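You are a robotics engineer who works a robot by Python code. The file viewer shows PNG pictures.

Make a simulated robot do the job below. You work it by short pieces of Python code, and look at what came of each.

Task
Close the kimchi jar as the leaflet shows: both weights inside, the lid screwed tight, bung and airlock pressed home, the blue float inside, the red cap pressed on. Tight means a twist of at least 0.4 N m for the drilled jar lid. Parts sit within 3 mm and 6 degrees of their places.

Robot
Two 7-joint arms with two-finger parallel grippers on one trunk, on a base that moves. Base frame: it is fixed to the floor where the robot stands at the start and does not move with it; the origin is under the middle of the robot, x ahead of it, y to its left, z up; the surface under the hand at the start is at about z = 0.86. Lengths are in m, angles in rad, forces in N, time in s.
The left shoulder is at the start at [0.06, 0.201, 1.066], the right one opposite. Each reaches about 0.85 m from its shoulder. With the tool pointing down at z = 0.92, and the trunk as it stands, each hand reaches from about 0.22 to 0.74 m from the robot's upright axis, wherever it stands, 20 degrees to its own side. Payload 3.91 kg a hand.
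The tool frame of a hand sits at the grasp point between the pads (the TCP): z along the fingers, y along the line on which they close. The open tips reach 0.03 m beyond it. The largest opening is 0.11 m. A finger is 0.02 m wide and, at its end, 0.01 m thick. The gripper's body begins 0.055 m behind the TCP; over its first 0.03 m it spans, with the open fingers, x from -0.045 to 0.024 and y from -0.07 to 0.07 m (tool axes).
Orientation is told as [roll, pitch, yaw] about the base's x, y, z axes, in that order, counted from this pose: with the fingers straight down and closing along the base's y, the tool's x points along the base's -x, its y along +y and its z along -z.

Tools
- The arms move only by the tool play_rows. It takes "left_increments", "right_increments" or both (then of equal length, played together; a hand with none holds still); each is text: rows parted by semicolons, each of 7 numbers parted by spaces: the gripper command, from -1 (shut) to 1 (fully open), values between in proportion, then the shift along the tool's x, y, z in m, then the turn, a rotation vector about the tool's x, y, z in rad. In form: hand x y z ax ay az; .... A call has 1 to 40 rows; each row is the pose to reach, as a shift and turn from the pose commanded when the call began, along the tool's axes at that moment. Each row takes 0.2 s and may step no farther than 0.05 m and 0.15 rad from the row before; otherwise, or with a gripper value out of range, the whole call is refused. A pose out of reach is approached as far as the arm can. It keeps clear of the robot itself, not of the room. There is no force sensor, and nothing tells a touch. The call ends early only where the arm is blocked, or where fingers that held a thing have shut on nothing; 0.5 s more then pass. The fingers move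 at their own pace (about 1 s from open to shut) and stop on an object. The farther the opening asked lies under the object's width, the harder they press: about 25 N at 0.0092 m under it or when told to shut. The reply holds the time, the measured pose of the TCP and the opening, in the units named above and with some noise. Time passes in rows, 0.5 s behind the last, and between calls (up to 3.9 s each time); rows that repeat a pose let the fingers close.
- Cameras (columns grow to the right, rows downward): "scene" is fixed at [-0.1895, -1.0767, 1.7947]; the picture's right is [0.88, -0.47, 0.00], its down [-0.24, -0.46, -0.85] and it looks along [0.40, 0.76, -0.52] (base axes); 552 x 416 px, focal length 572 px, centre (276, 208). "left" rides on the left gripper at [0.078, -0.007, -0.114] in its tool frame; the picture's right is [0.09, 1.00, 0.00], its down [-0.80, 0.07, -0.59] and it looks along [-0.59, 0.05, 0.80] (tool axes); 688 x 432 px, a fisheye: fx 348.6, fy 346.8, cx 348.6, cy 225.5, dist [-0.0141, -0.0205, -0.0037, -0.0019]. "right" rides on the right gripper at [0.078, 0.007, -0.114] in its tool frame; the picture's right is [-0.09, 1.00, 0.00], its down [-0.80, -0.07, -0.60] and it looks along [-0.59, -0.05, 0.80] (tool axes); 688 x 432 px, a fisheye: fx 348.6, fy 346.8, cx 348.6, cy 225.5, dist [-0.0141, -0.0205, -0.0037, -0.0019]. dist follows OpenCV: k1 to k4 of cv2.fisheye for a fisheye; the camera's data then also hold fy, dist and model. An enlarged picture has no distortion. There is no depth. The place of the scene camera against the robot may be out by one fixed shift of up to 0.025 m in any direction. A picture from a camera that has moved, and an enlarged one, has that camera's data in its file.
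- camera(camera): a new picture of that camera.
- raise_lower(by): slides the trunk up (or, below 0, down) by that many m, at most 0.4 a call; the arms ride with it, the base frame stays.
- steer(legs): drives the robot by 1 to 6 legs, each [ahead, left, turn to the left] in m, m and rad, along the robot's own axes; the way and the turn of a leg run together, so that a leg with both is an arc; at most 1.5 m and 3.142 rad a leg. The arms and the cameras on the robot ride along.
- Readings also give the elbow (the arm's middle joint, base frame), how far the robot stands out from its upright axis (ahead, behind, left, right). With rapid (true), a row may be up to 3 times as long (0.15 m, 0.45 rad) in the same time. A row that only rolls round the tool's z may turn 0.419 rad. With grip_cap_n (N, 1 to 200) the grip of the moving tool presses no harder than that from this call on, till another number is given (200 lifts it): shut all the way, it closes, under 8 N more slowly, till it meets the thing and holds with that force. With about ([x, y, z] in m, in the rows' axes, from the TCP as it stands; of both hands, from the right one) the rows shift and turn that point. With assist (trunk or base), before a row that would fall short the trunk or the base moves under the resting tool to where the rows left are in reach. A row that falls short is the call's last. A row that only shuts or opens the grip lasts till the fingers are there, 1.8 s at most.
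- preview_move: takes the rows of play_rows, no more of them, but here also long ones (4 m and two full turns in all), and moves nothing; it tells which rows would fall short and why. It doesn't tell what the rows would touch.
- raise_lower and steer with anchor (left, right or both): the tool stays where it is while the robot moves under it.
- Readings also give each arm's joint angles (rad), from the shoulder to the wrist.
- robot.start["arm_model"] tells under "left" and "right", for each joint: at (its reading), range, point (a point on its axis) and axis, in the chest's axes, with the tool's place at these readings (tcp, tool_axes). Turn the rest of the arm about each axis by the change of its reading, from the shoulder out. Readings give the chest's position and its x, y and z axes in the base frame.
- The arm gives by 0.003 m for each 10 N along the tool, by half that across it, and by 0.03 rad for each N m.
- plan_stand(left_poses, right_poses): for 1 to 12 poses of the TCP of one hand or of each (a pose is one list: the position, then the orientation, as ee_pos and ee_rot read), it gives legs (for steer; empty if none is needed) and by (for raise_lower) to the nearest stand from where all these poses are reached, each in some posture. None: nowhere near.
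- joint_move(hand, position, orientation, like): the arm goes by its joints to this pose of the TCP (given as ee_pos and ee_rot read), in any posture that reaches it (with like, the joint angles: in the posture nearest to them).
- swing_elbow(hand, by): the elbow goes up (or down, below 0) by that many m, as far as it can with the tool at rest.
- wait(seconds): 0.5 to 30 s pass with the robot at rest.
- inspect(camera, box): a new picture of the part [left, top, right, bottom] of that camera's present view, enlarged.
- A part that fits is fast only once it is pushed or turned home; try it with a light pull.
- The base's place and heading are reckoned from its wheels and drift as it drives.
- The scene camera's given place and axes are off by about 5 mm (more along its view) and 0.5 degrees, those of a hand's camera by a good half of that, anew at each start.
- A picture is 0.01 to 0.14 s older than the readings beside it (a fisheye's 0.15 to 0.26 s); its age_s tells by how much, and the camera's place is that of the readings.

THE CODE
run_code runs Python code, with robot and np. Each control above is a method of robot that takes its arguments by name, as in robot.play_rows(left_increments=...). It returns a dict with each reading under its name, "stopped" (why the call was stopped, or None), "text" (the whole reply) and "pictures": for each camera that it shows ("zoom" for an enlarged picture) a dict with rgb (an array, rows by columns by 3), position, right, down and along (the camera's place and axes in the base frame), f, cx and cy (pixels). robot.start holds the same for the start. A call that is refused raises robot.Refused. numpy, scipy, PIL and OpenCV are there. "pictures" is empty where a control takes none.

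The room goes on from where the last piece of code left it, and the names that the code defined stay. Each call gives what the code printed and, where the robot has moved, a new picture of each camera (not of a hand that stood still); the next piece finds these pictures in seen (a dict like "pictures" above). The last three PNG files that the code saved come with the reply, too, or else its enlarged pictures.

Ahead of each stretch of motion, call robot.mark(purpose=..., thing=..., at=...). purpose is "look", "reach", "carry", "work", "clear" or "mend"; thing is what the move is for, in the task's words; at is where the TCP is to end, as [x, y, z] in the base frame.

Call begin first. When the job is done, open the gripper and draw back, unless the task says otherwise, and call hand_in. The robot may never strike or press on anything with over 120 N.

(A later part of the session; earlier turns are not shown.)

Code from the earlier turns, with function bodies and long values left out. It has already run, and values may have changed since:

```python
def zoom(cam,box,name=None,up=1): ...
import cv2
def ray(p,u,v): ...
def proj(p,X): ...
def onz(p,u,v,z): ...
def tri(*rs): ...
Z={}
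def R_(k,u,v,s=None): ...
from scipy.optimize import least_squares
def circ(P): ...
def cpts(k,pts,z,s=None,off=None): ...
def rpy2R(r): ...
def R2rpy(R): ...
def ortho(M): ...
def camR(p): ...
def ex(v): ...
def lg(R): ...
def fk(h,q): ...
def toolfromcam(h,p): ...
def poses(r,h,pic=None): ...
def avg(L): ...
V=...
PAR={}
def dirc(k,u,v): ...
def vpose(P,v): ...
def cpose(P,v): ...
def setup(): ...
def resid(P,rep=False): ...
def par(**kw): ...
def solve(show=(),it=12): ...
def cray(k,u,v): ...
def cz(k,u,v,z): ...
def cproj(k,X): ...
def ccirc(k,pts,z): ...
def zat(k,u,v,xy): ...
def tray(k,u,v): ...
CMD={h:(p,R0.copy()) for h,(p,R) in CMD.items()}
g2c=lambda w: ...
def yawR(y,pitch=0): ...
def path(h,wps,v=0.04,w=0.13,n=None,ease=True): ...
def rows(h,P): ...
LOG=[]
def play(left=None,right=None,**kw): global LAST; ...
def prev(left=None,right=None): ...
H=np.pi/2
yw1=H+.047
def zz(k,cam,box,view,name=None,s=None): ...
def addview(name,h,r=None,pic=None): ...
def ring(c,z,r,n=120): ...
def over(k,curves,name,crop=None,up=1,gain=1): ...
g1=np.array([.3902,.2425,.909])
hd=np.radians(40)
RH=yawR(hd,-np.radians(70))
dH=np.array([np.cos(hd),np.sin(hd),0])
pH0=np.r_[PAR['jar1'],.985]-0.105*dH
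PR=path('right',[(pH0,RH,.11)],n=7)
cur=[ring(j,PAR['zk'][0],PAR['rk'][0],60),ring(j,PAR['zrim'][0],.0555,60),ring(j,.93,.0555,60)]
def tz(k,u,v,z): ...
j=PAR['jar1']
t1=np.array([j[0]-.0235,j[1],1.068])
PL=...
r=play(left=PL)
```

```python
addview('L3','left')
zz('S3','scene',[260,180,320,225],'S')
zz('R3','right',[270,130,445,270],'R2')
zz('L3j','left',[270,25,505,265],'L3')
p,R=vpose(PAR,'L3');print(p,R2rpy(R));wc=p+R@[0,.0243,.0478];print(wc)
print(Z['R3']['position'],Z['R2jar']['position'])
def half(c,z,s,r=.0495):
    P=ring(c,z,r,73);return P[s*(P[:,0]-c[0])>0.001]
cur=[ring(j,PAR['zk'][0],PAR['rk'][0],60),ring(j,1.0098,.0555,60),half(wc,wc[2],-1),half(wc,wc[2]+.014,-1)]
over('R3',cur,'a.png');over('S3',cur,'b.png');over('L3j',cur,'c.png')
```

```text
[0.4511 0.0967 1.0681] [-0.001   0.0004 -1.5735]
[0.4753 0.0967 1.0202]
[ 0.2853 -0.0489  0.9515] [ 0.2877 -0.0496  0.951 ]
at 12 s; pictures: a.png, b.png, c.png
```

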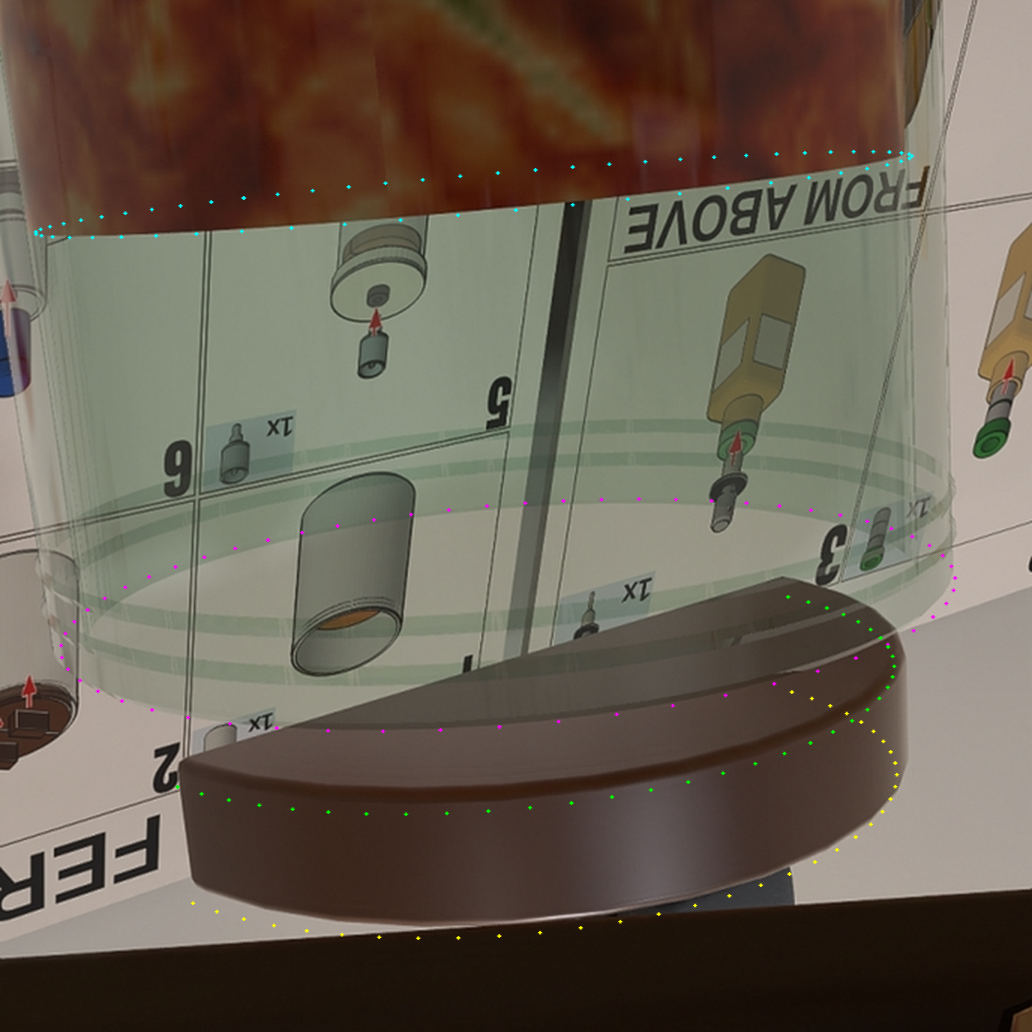

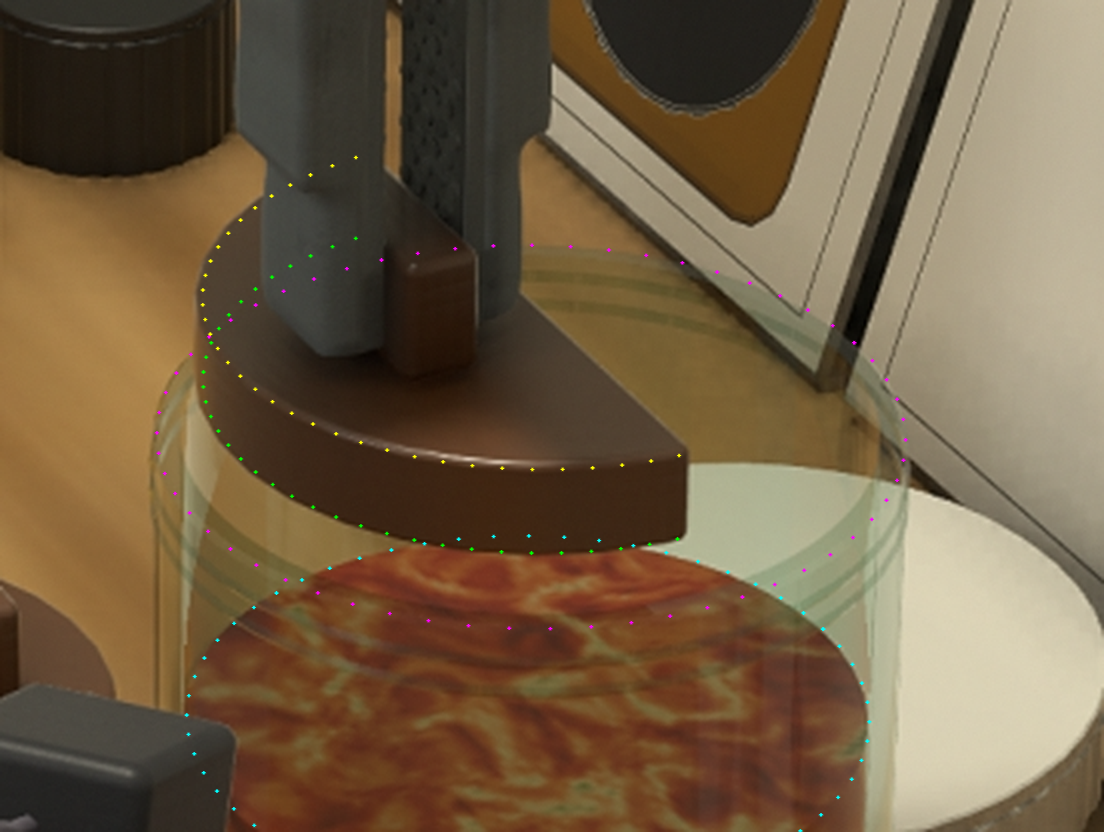

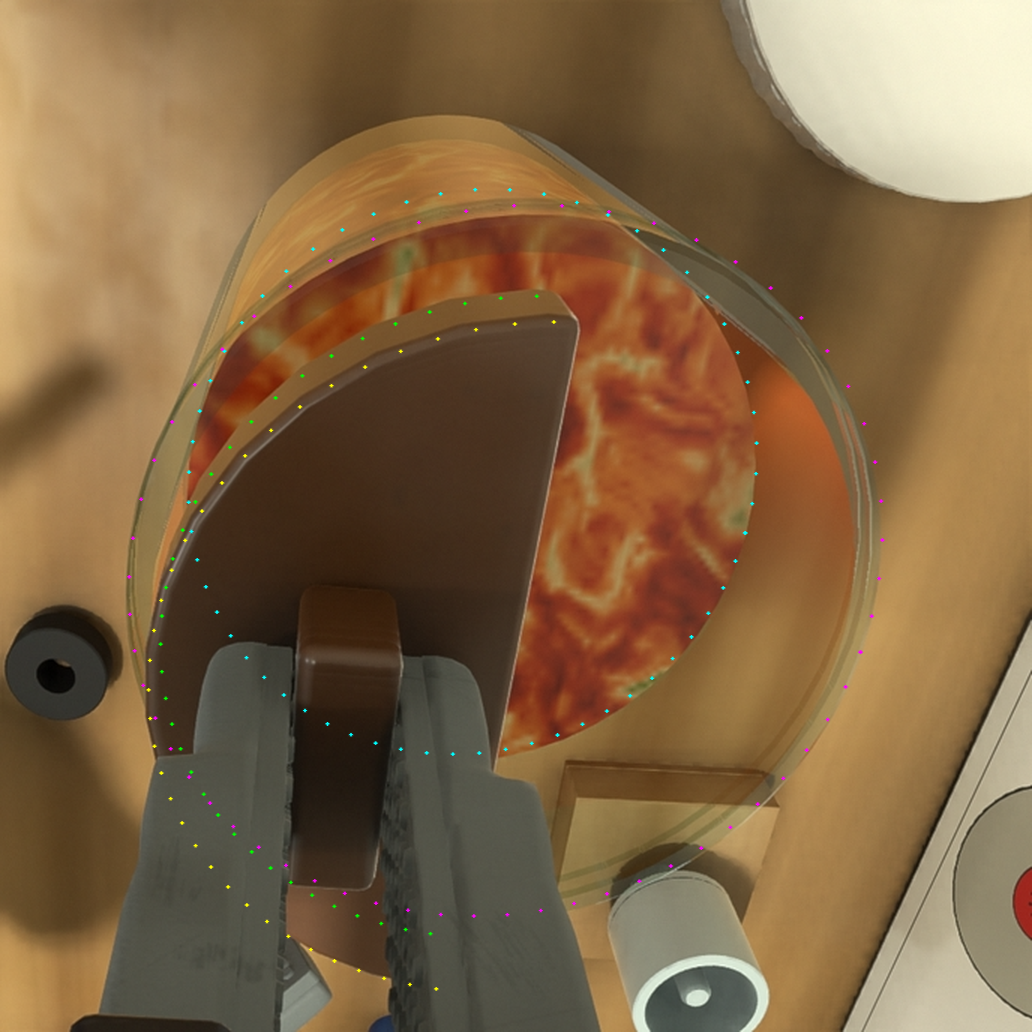

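```python
Rm=yawR(-H)
PL=[(np.array(p),Rm,0) for p in [[.4535,.1008,1.064],[.4537,.1008,1.056],[.4537,.1008,1.044],[.4535,.1008,1.030],[.453,.1008,1.018],[.4524,.1008,1.0115],[.4522,.1008,1.0088]]]
r=play(left=PL)
addview('L4','left')
zz('S4','scene',[260,180,320,230],'S','b.png')
zz('R4','right',[255,75,445,255],'R2','a.png')
zz('L4j','left',[270,10,520,265],'L4','c.png');
```

```text
rows 7 t 13.1 stopped None
  left cmd [0.4522 0.1008 1.0088] [ 0.      0.     -1.5708] open 0.0115 q [0.028, 0.576, 0.539, 1.698, -0.648, 1.194, -0.787]
     err mm [-0.8 -2.8  1.4] mrad [ 0.   3.  -0.2]
     err mm [-1.5 -2.8  2.2] mrad [ 0.5 -0.2 -0.2]
at 13 s; pictures: scene, left, b.png, a.png, c.png
```

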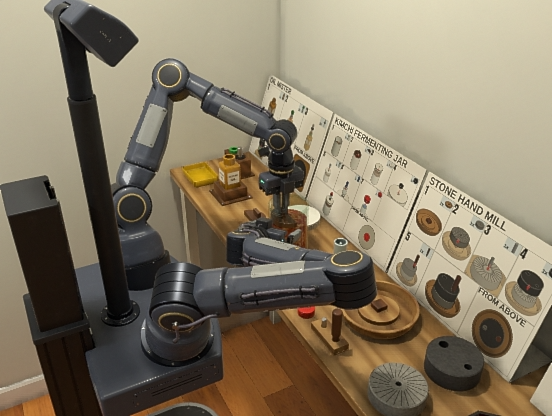

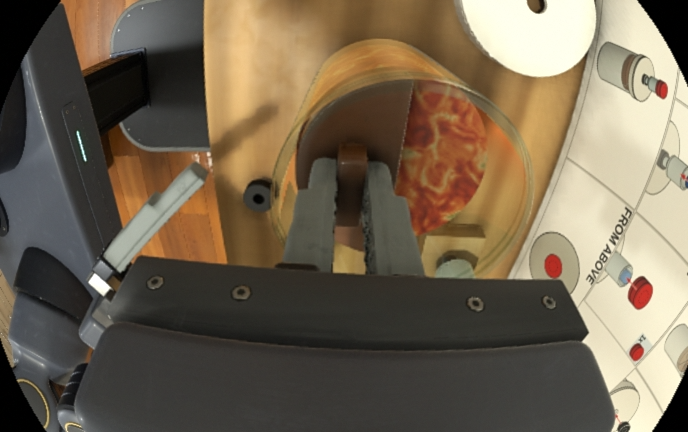

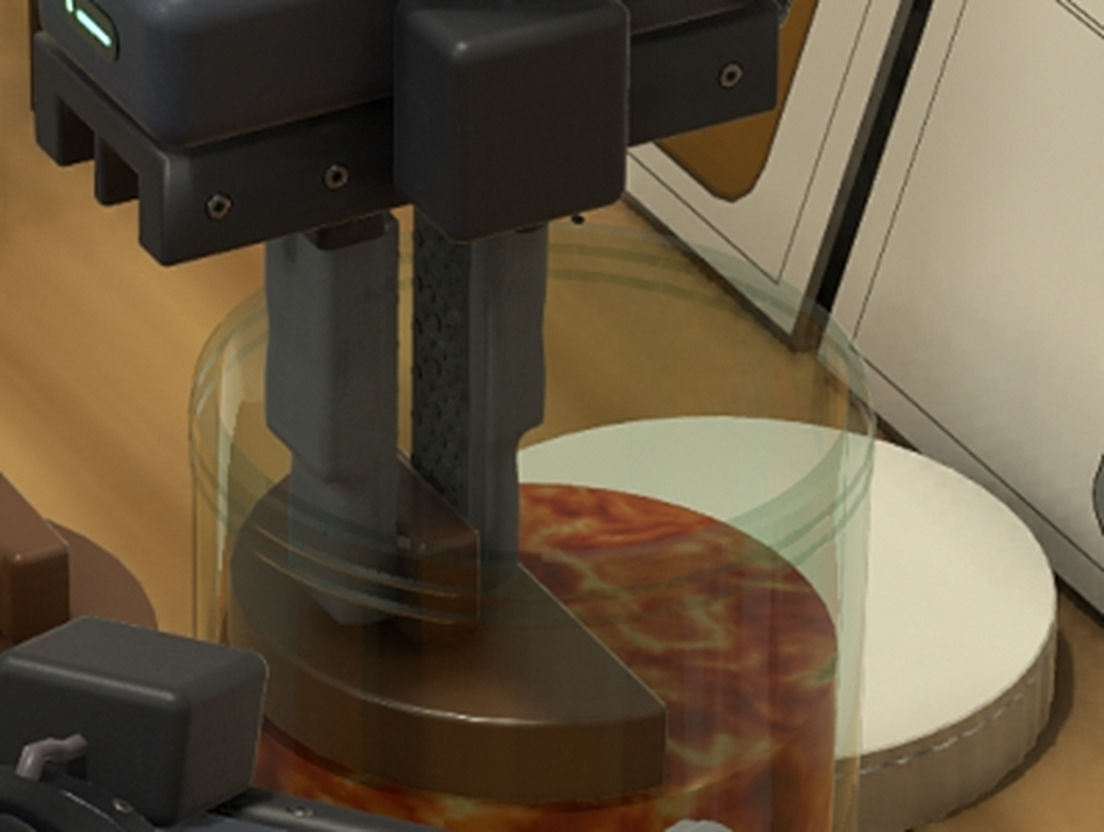

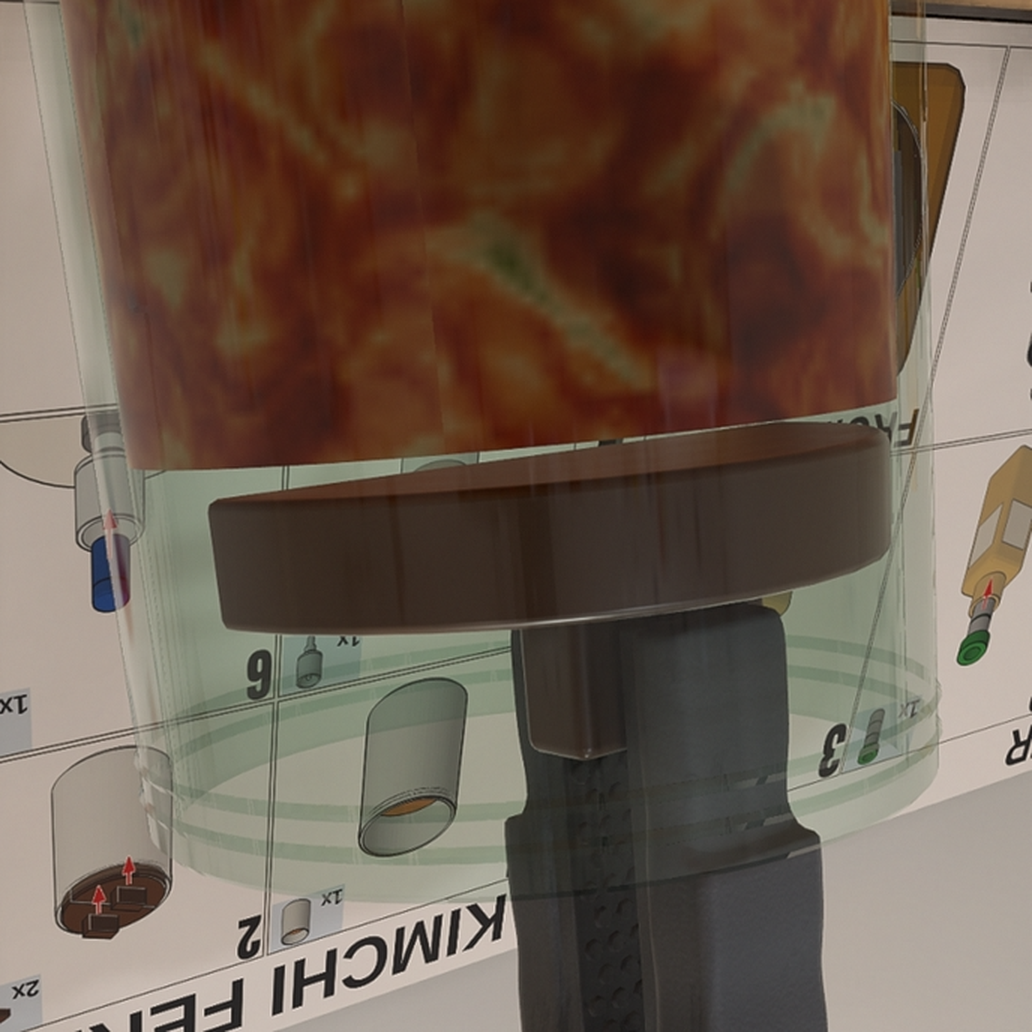

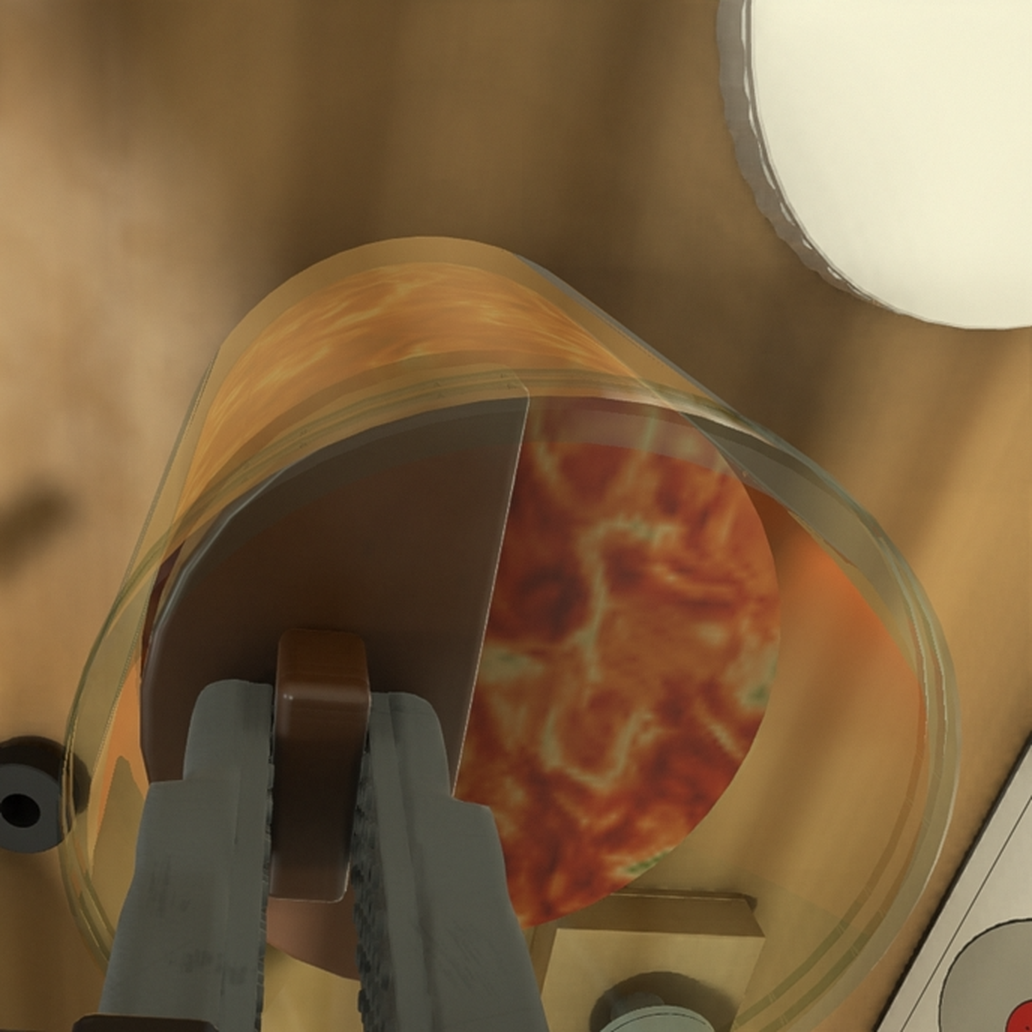

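```python
for k,pts in [('L2w',[(806,120),(500,472),(480,876)]),('L3j',[(579,321),(349,588),(335,889)]),('L4j',[(529,395),(323,630),(310,901)])]:
    print(k,[tz(k,u,v,z) for (u,v),z in zip(pts,[.0338,.0338,.0145])])
for k,pts in [('R3',[(180,762),(193,885),(785,578)]),('R4',[(209,502),(224,627)])]:
    print(k,[zat(k,u,v,xy) for (u,v),xy in zip(pts,[(.4735,.048),(.4735,.048),(.4735,.147)])])
print(zat('R4',135,468,(.5,.055)),zat('R4',209,469,(.4735,.0477)),zat('R3',180,235,(.4735,.0477)))
print(zat('S3',687,450,(.4735,.0475)),zat('S4',666,704,(.4735,.049)))
c,d=cray('S3',687,450);print(c+d*(.0475-c[1])/d[1]);c,d=cray('S4',666,704);print(c+d*(.049-c[1])/d[1])
print(V['L3'][1],V['L4'][1],toolfromcam('left',seen['left'])[0])
zz('R4b','right',[255,110,445,200],'R2','a.png');
```

```text
L2w [array([0.0495, 0.0224, 0.0338]), array([ 0.0166, -0.0001,  0.0338]), array([-0.0167,  0.0008,  0.0145])]
L3j [array([0.0497, 0.0226, 0.0338]), array([0.0164, 0.    , 0.0338]), array([-0.0166,  0.0011,  0.0145])]
L4j [array([0.0493, 0.0226, 0.0338]), array([0.0166, 0.0001, 0.0338]), array([-0.0166,  0.001 ,  0.0145])]
R3 [array([0.4729, 0.0491, 1.0182]), array([0.4731, 0.0488, 1.033 ]), array([0.4729, 0.1475, 1.0181])]
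R4 [array([0.4727, 0.0496, 0.964 ]), array([0.4727, 0.0494, 0.9789])]
[0.5004 0.0541 0.9604] [0.4723 0.0499 0.9601] [0.4692 0.0552 0.9608]
[0.4726 0.048  1.0344] [0.473  0.0493 0.9773]
[0.4724 0.0475 1.0347]
[0.4728 0.049  0.9775]
[0.4511 0.0967 1.0681] [0.4515 0.0987 1.0099] [0.4517 0.0994 1.0095]
at 13 s; pictures: a.png
```

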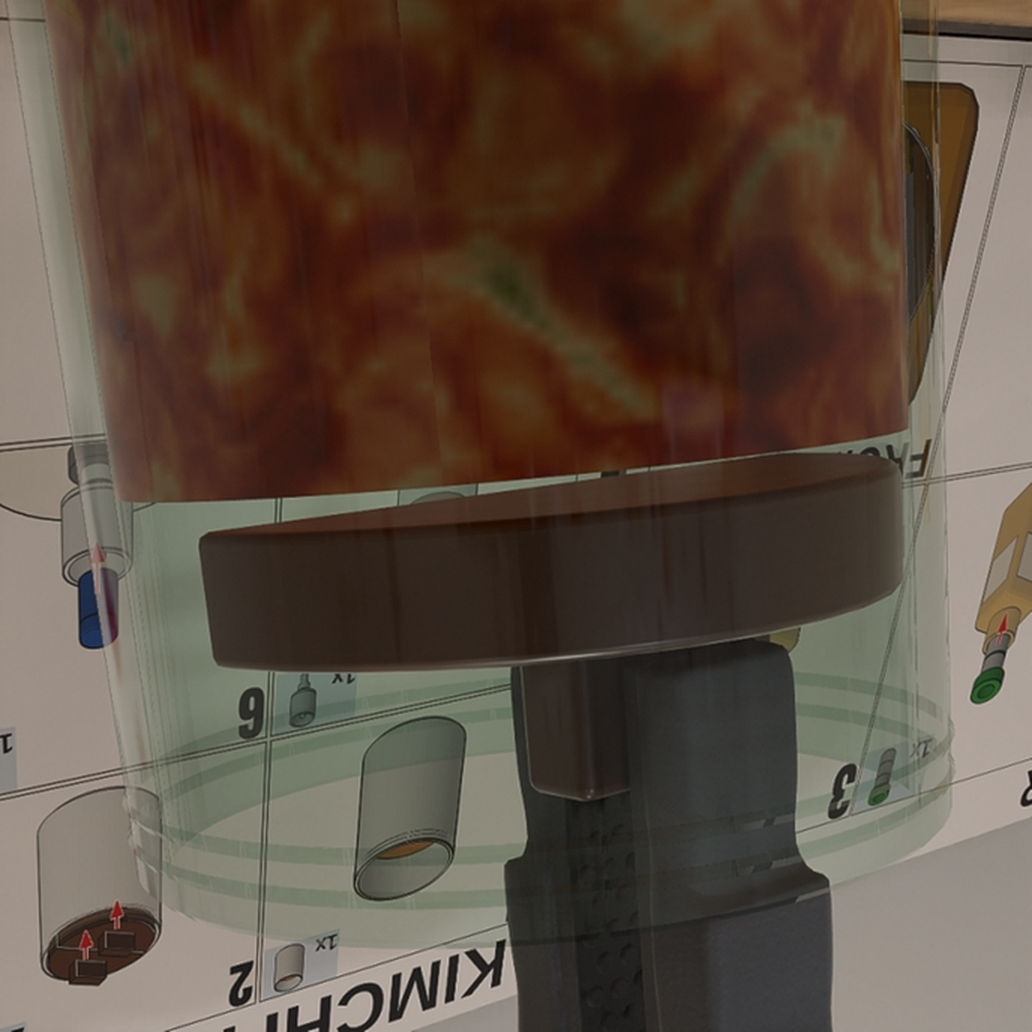

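```python
robot.mark(purpose='clear',thing='first weight',at=[.453,.1008,1.055])
PL=[(np.array(p),Rm,g) for p,g in [([.4522,.1008,1.0105],.018),([.4522,.1008,1.0105],.018),([.4524,.1008,1.011],.018),([.453,.1008,1.022],.018),([.454,.1008,1.04],.018),([.455,.103,1.058],.018)]]
r=play(left=PL)
zz('R5','right',[255,75,445,255],'R2','a.png')
g2=np.array([.4626,.2740,.909]);yw2=-H-.0146
robot.mark(purpose='reach',thing='second weight',at=list(g2))
PL=path('left',[([.458,.17,1.066],Rm,.03),([.462,.255,1.0],yawR(yw2),.036),(g2+[0,0,.035],yawR(yw2),.036),(g2,yawR(yw2),.034)],v=.035)
PL+=[(g2,yawR(yw2),0.0)]*3
r=play(left=PL)
addview('L5','left')
zz('L5w','left',[270,60,440,260],'L5','c.png');
```

```text
rows 6 t 14.8 stopped None
  left cmd [0.455 0.103 1.058] [ 0.      0.     -1.5708] open 0.0184 q [0.012, 0.518, 0.565, 1.611, -0.592, 1.323, -0.836]
     err mm [-0.3 -2.2  0.9] mrad [ 0.   3.  -0.2]
     err mm [-2.1 -2.3  1.8] mrad [0.7 0.1 0.2]
rows 12 t 18.2 stopped None
  left cmd [0.4626 0.274  0.909 ] [ 0.      0.     -1.5854] open 0.0115 q [0.422, 0.588, 0.401, 1.785, -0.744, 0.923, -1.175]
     err mm [-1.9 -2.9 -0.4] mrad [ 4.   2.9 -2.6]
     err mm [-2.5 -2.   1.7] mrad [ 3.8  0.2 -0.1]
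at 18 s; pictures: scene, left, a.png, c.png
```

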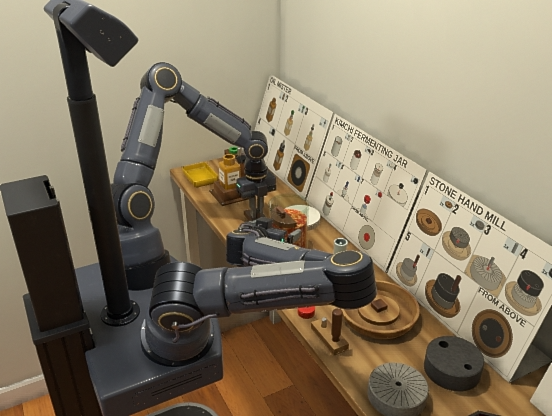

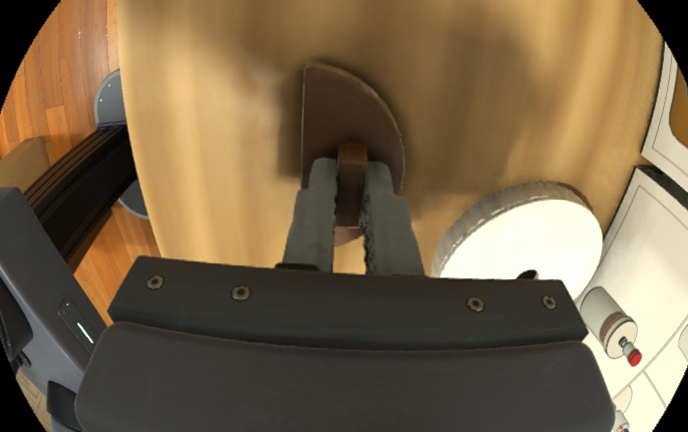

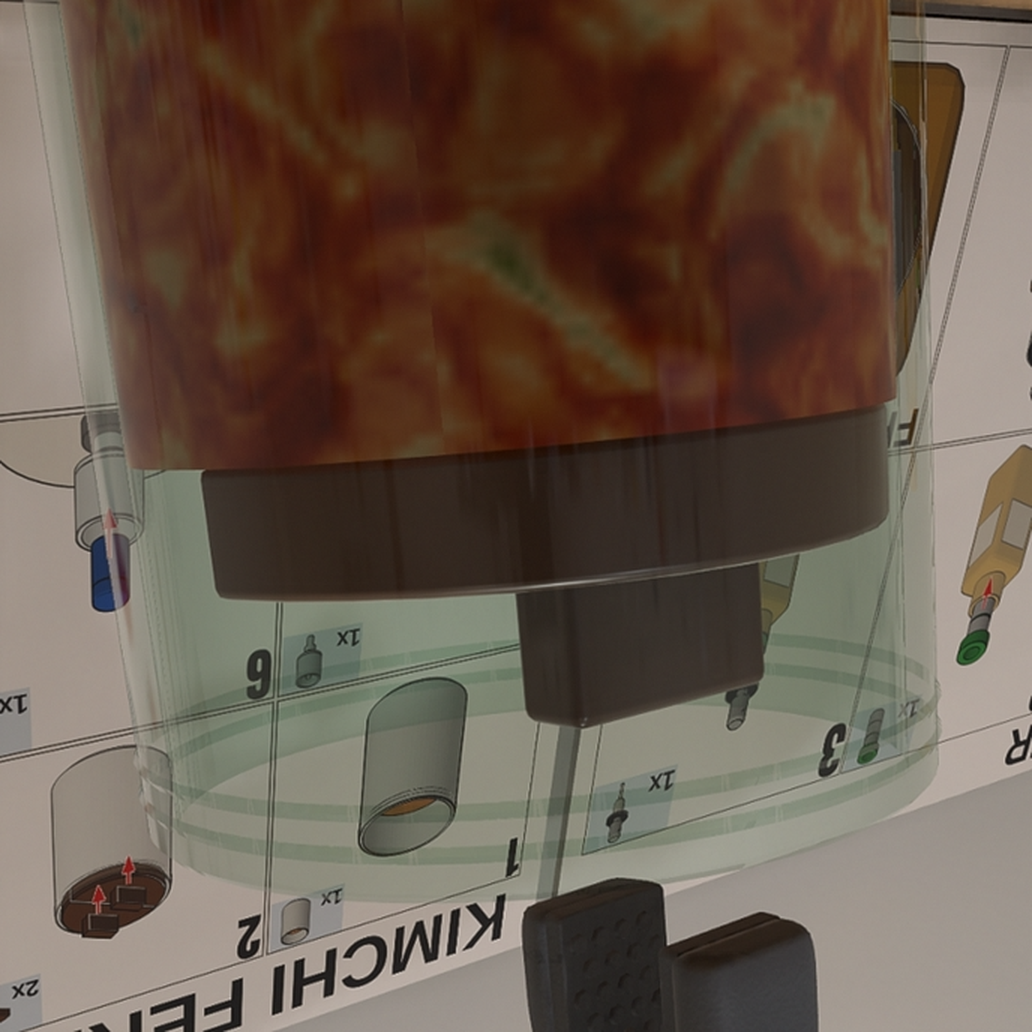

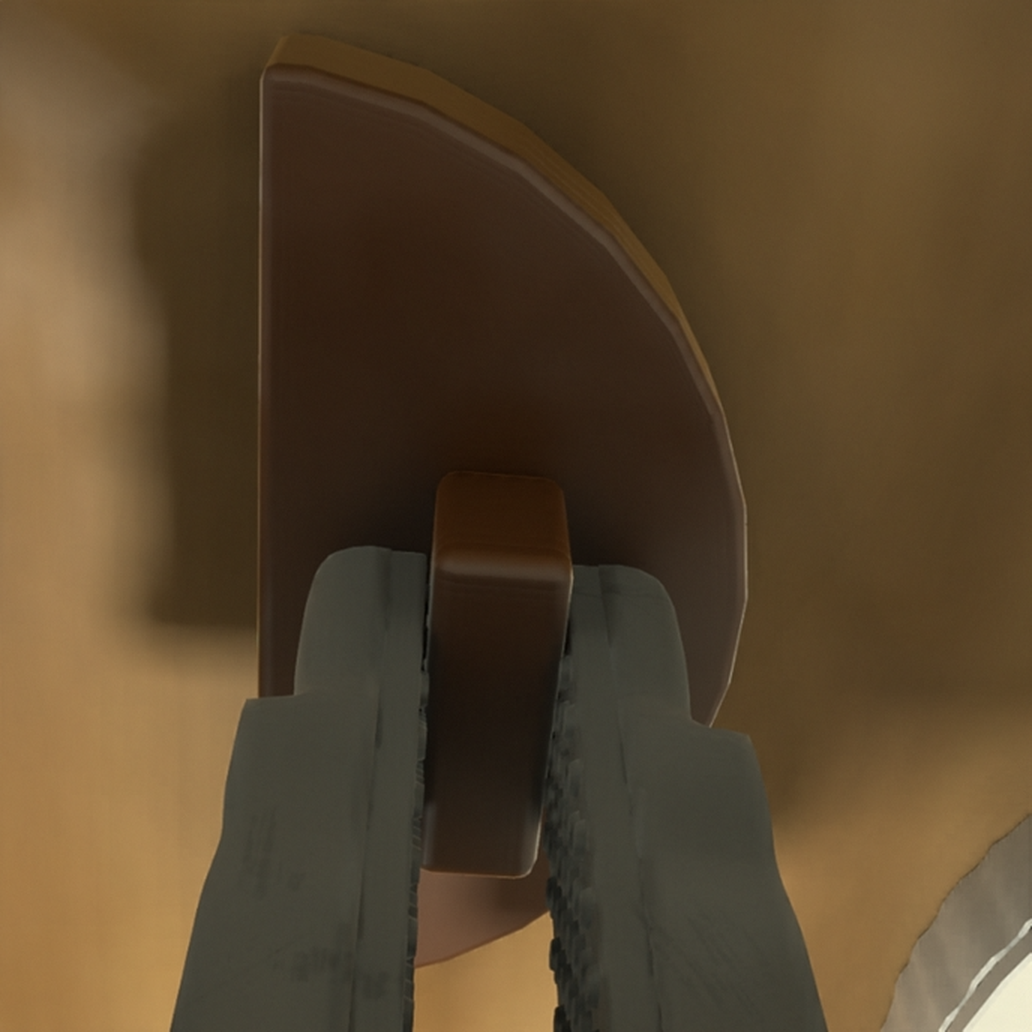

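```python
pts=[(745,480),(770,545),(779,630),(770,710),(745,775),(700,832),(650,870),(580,908),(530,925)]
P=np.array([tz('L4j',u,v,.0523) for u,v in pts])[:,:2]
c=least_squares(lambda q:np.linalg.norm(P-q,axis=1)-.0514,[0,.024]).x;print(c,circ(P))
print(tz('L5w',263,68,.0338),tz('L5w',260,690,.0338),tz('L5w',747,550,.0345),tz('L2w',229,600,.0345))
t2=np.array([.5008,.1008,1.064])
robot.mark(purpose='carry',thing='second weight',at=[t2[0],t2[1],1.0055])
PL=path('left',[([.464,.272,.96],yawR(yw2),0),([.475,.24,1.05],Rm,0),([.49,.17,1.078],Rm,0),(t2,Rm,0)],v=.033)
r=play(left=PL)
```

```text
[-0.0005  0.0249] (array([-0.0008,  0.0267,  0.0498]), np.float64(0.0005151313180624681))
[ 0.0497 -0.0227  0.0338] [-0.0091 -0.0226  0.0338] [0.0104 0.0248 0.0345] [ 0.0006 -0.0258  0.0345]
rows 10 t 20.7 stopped None
  left cmd [0.5008 0.1008 1.064 ] [ 0.      0.     -1.5708] open 0.0115 q [-0.019, 0.632, 0.543, 1.414, -0.628, 1.401, -0.89]
     err mm [ 0.1 -2.1 -1.1] mrad [5.  5.  0.8]
     err mm [-1.6 -3.3  1.4] mrad [ 3.1  1.6 -1.7]
at 21 s; pictures: scene, left
```

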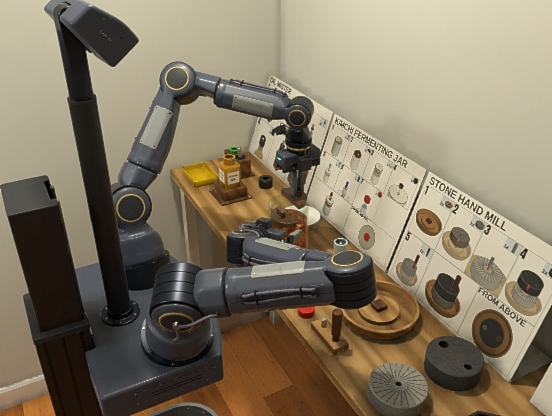

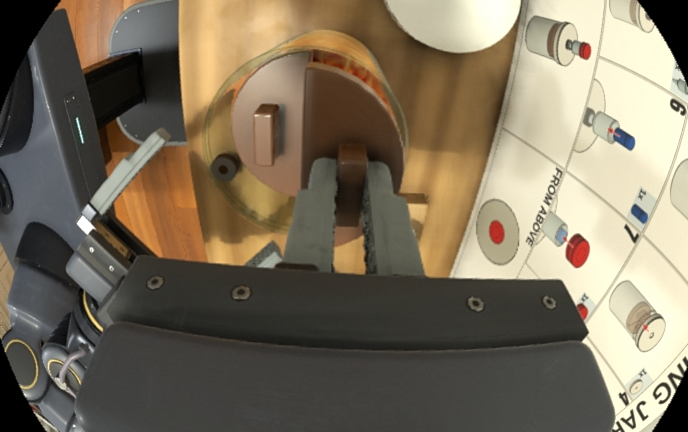

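```python
addview('L6','left')
zz('S6','scene',[260,180,320,230],'S')
zz('R6','right',[270,130,445,270],'R2')
zz('L6j','left',[200,20,440,265],'L6')
p,R=vpose(PAR,'L6');print(p,R2rpy(R));wc=p+R@[0,-.0238,.0485];print(wc)
cur=[ring(j,PAR['zk'][0],PAR['rk'][0],60),ring(j,1.0098,.0555,60),half(wc,wc[2],1),half(wc,wc[2]+.015,1),half([.4748,.0985],.975,-1)]
over('R6',cur,'a.png');over('S6',cur,'b.png');over('L6j',cur,'c.png')
```

```text
[0.501  0.0997 1.0631] [-0.0031  0.0043 -1.5716]
[0.4771 0.1    1.0147]
at 21 s; pictures: a.png, b.png, c.png
```

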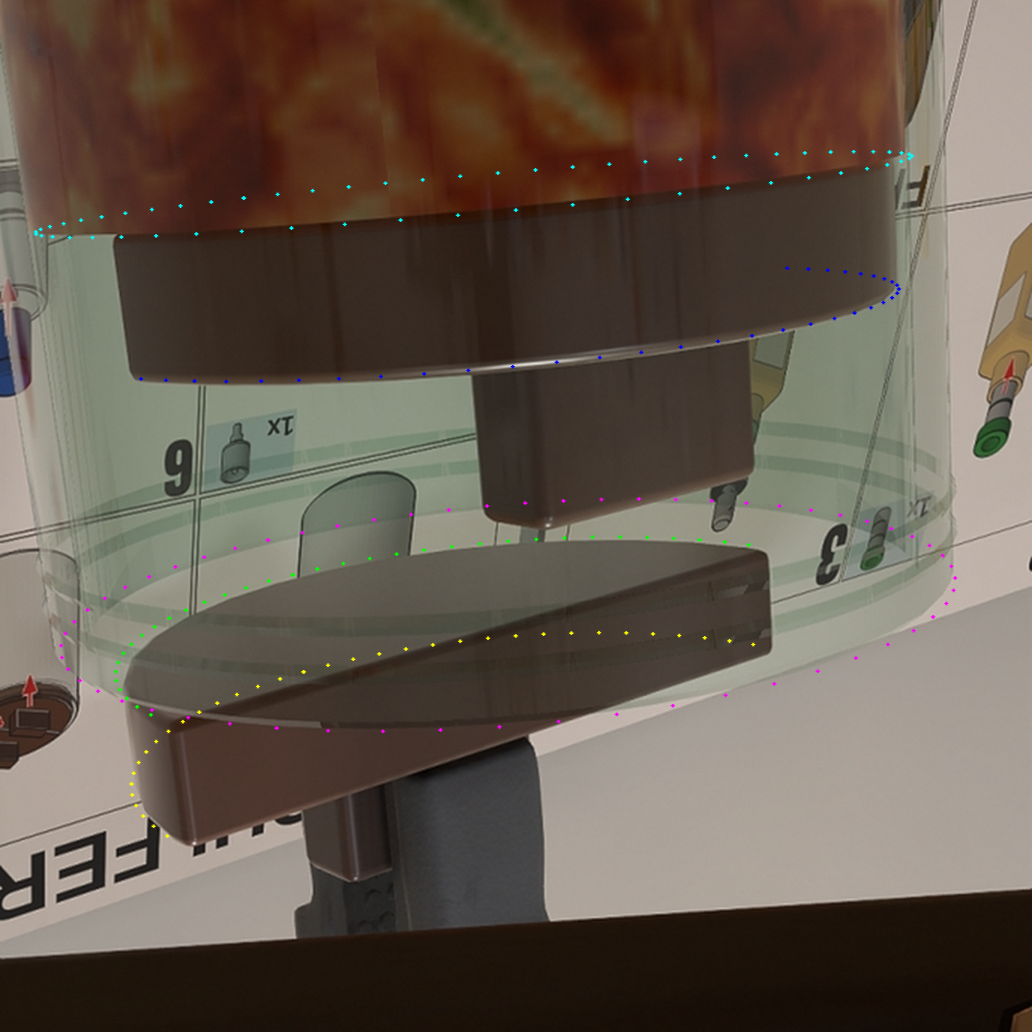

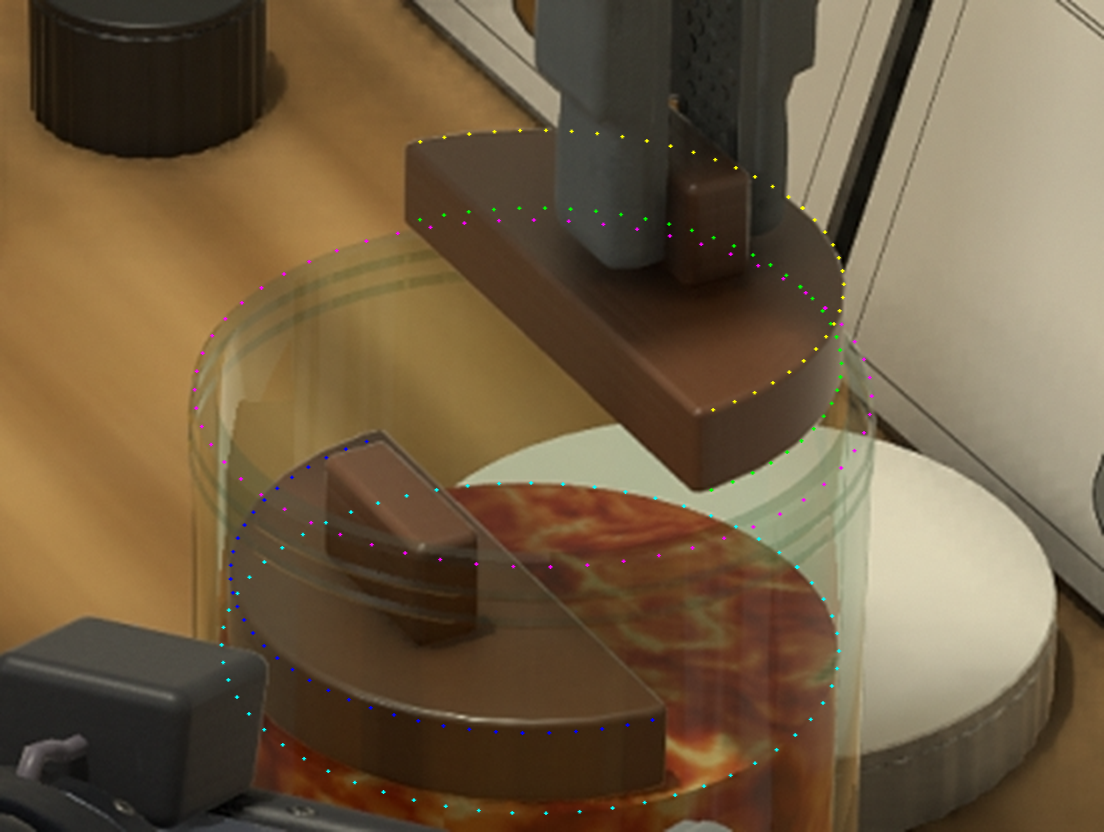

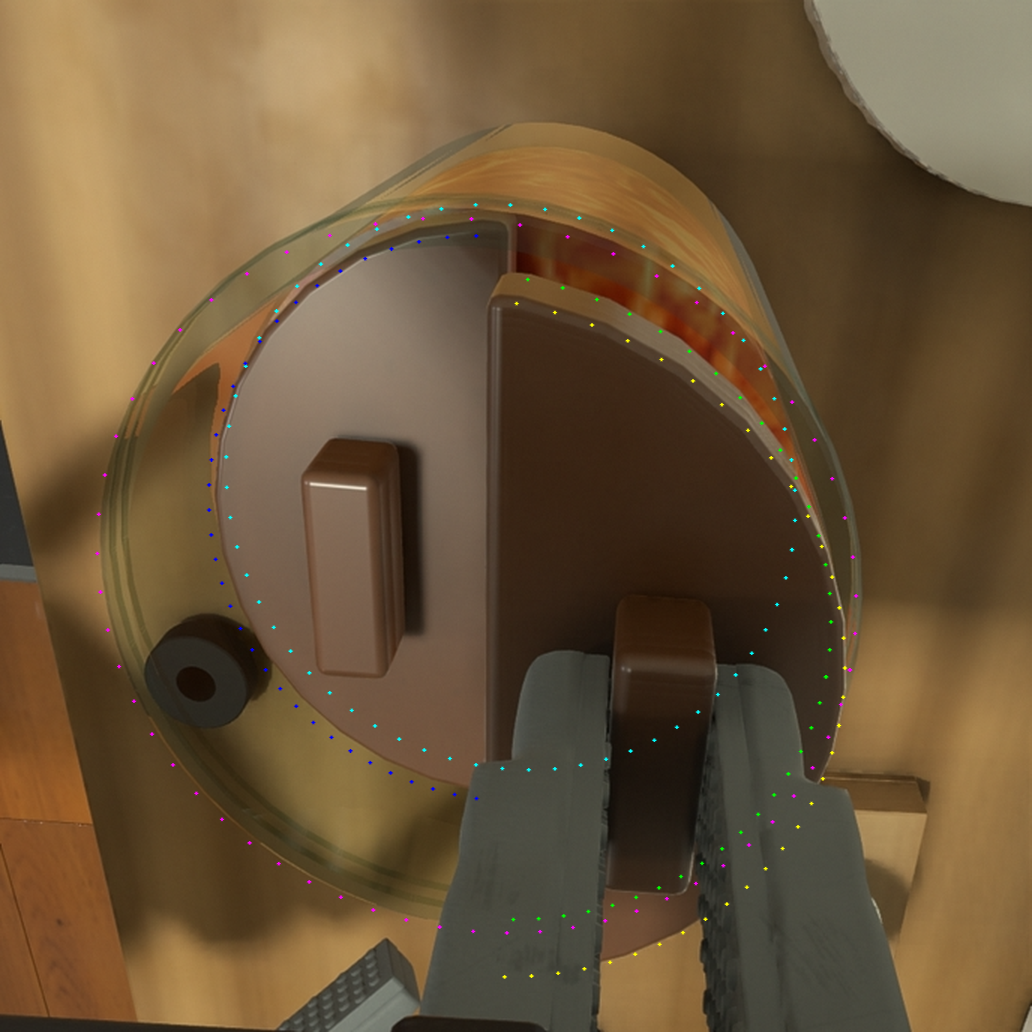

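```python
def settle(t=.5):
    global LAST
    r=robot.wait(seconds=t);LAST=r;LOG.append((r,dict(CMD)));print('t',r['clock'])
    for h in CMD:
        print(' ',h,'open',r[h+'_gripper_width'],'q',r[h+'_joint angles'])
        for p,R in poses(r,h,robot.camera(camera=h)['pictures'][h]): print('     err mm',np.round((p-CMD[h][0])*1e3,1),'mrad',np.round(lg(R@CMD[h][1].T)*1e3,1))
    return r
settle()
addview('L7','left')
zz('S7','scene',[260,180,320,230],'S','b.png')
zz('R7','right',[270,130,445,270],'R2','a.png')
zz('L7j','left',[200,20,440,265],'L7','c.png');
for a,b in [('S6','S7'),('R6','R7'),('L6j','L7j')]:
    print(np.abs(cv2.GaussianBlur(Z[a]['rgb'].astype(float)-Z[b]['rgb'],(0,0),1.5)).max())
```

```text
t 21.2
  left open 0.0115 q [-0.017, 0.632, 0.543, 1.414, -0.628, 1.4, -0.89]
     err mm [ 0.2 -1.8 -1.4] mrad [3.  5.  0.8]
     err mm [-1.2 -2.7  1. ] mrad [2.5 1.5 0. ]
     err mm [ 0.5  0.2 -1.1] mrad [ 4.3  2.8 -1.8]
  right open 0.11 q [0.478, 1.201, 1.108, 2.477, -2.861, 1.145, 1.686]
     err mm [-1.7 -1.7  1.2] mrad [-1.5 -0.3 -3.9]
     err mm [-2.8 -0.8  1.7] mrad [ 0.8 -2.3 -1.4]
     err mm [-2.7 -0.1  1. ] mrad [ 0.6 -1.3 -1.3]
20.51282541648051
160.4680943098673
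94.35448931503524
at 21 s; pictures: scene, b.png, a.png, c.png
```

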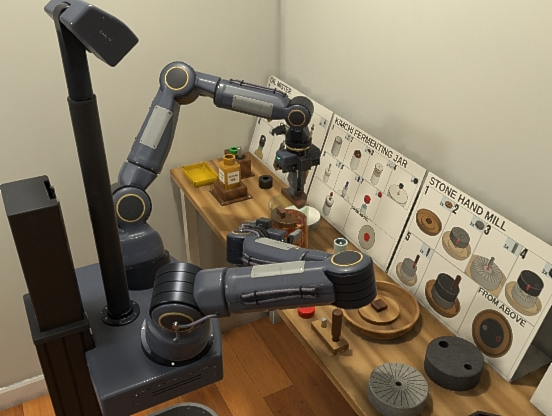

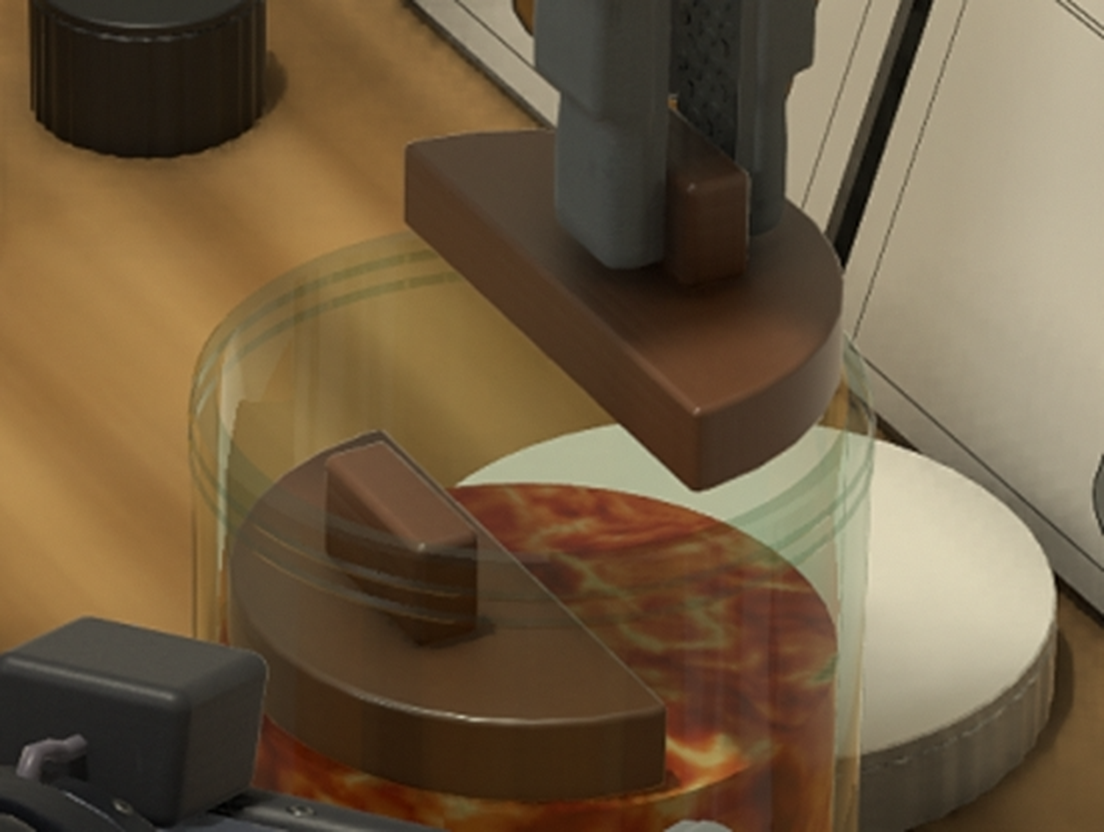

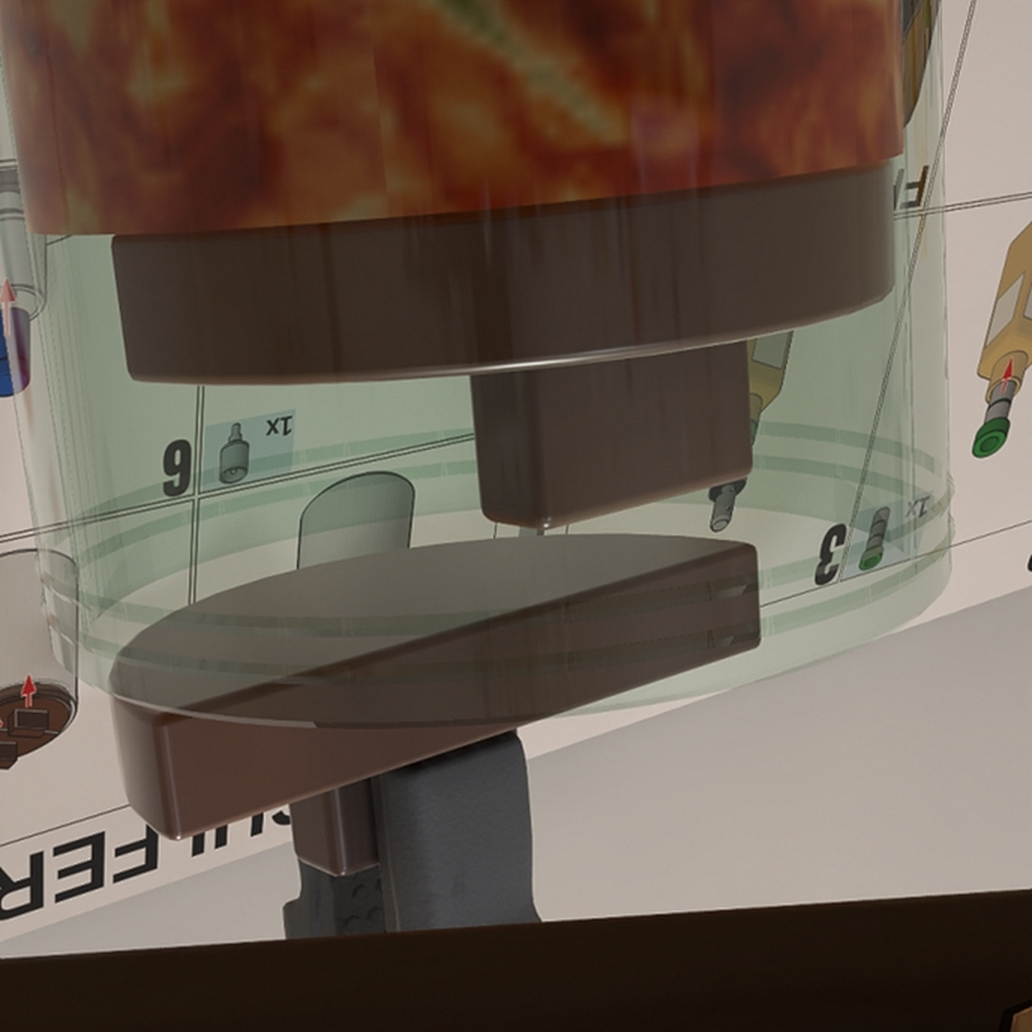

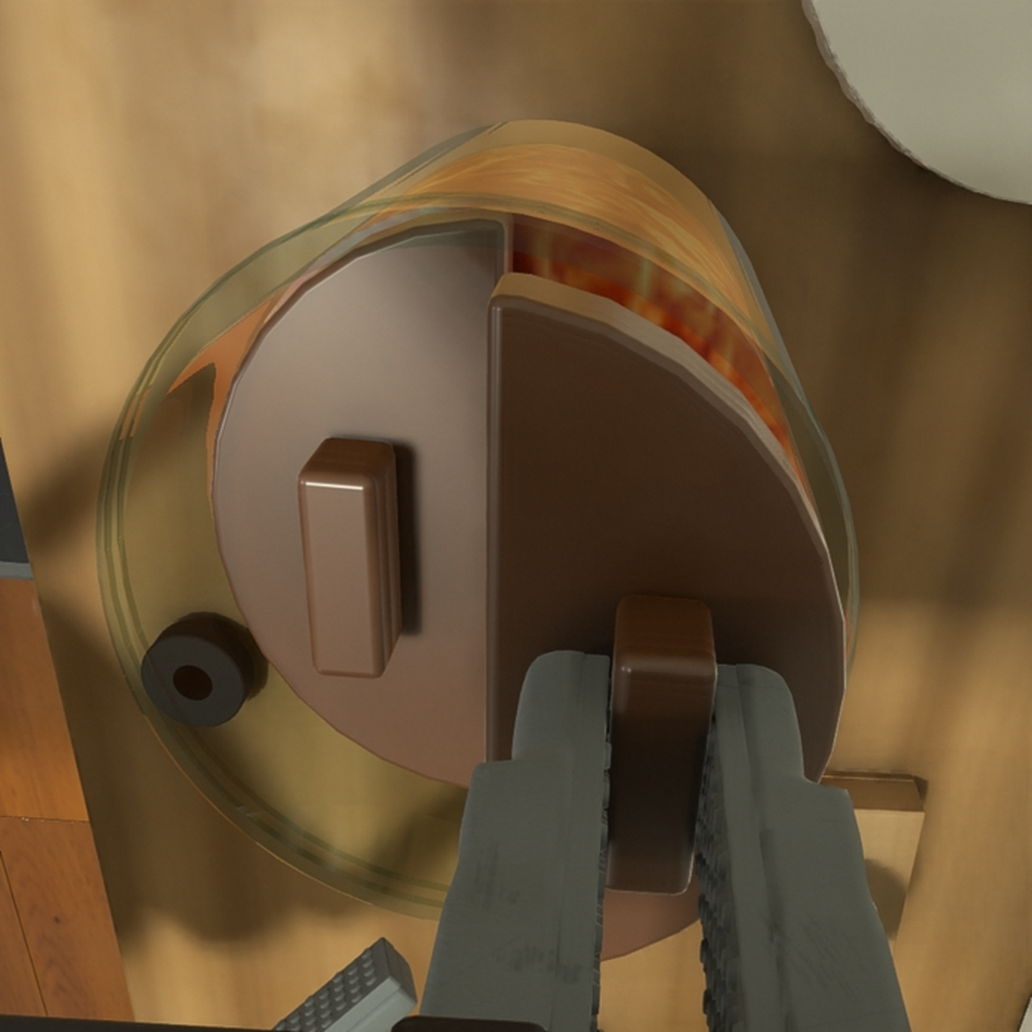

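```python
print('w1 corner',tz('L7j',511,221,.088),'w1 handle',np.mean([tz('L7j',u,v,.0685) for u,v in [(299,472),(380,476),(383,678),(315,673)]],0))
pts=[(97,520),(110,440),(160,335),(250,254),(105,620),(150,733),(245,842),(330,891),(430,918),(858,560),(840,475),(800,395)]
print('rim',circ([tz('L7j',u,v,.055) for u,v in pts]))
print('w2',tz('L7j',490,297,.0338))
X=tri(cray('R7',177,838),cray('S7',699,411));print('w2 -y corner',X)
X=tri(cray('R7',760,643),cray('S7',407,145),cray('L7j',490,297));print('w2 +y corner',X)
X=tri(cray('R7',129,379),cray('S7',665,705));print('w1 -y corner',X,cz('S7',665,705,.9745))
X=tri(cray('S7',380,430),cray('L7j',511,221));print('w1 +y corner',X)
```

```text
w1 corner [ 0.0501 -0.0252  0.088 ] w1 handle [ 0.0005 -0.0487  0.0685]
rim (array([-0.0006, -0.0255,  0.0565]), np.float64(0.000436935295849185))
w2 [ 0.0498 -0.0225  0.0338]
w2 -y corner (array([0.4793, 0.051 , 1.0296]), [0.0003, 0.0003])
w2 +y corner (array([0.4791, 0.1495, 1.0293]), [0.0008, 0.0003, 0.0007])
w1 -y corner (array([0.4739, 0.0502, 0.9757]), [0.0007, 0.0007]) [0.4749 0.0528 0.9745]
w1 +y corner (array([0.4752, 0.1506, 0.9744]), [0.0006, 0.0006])
at 21 s; pictures: none, as the robot has not moved
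```

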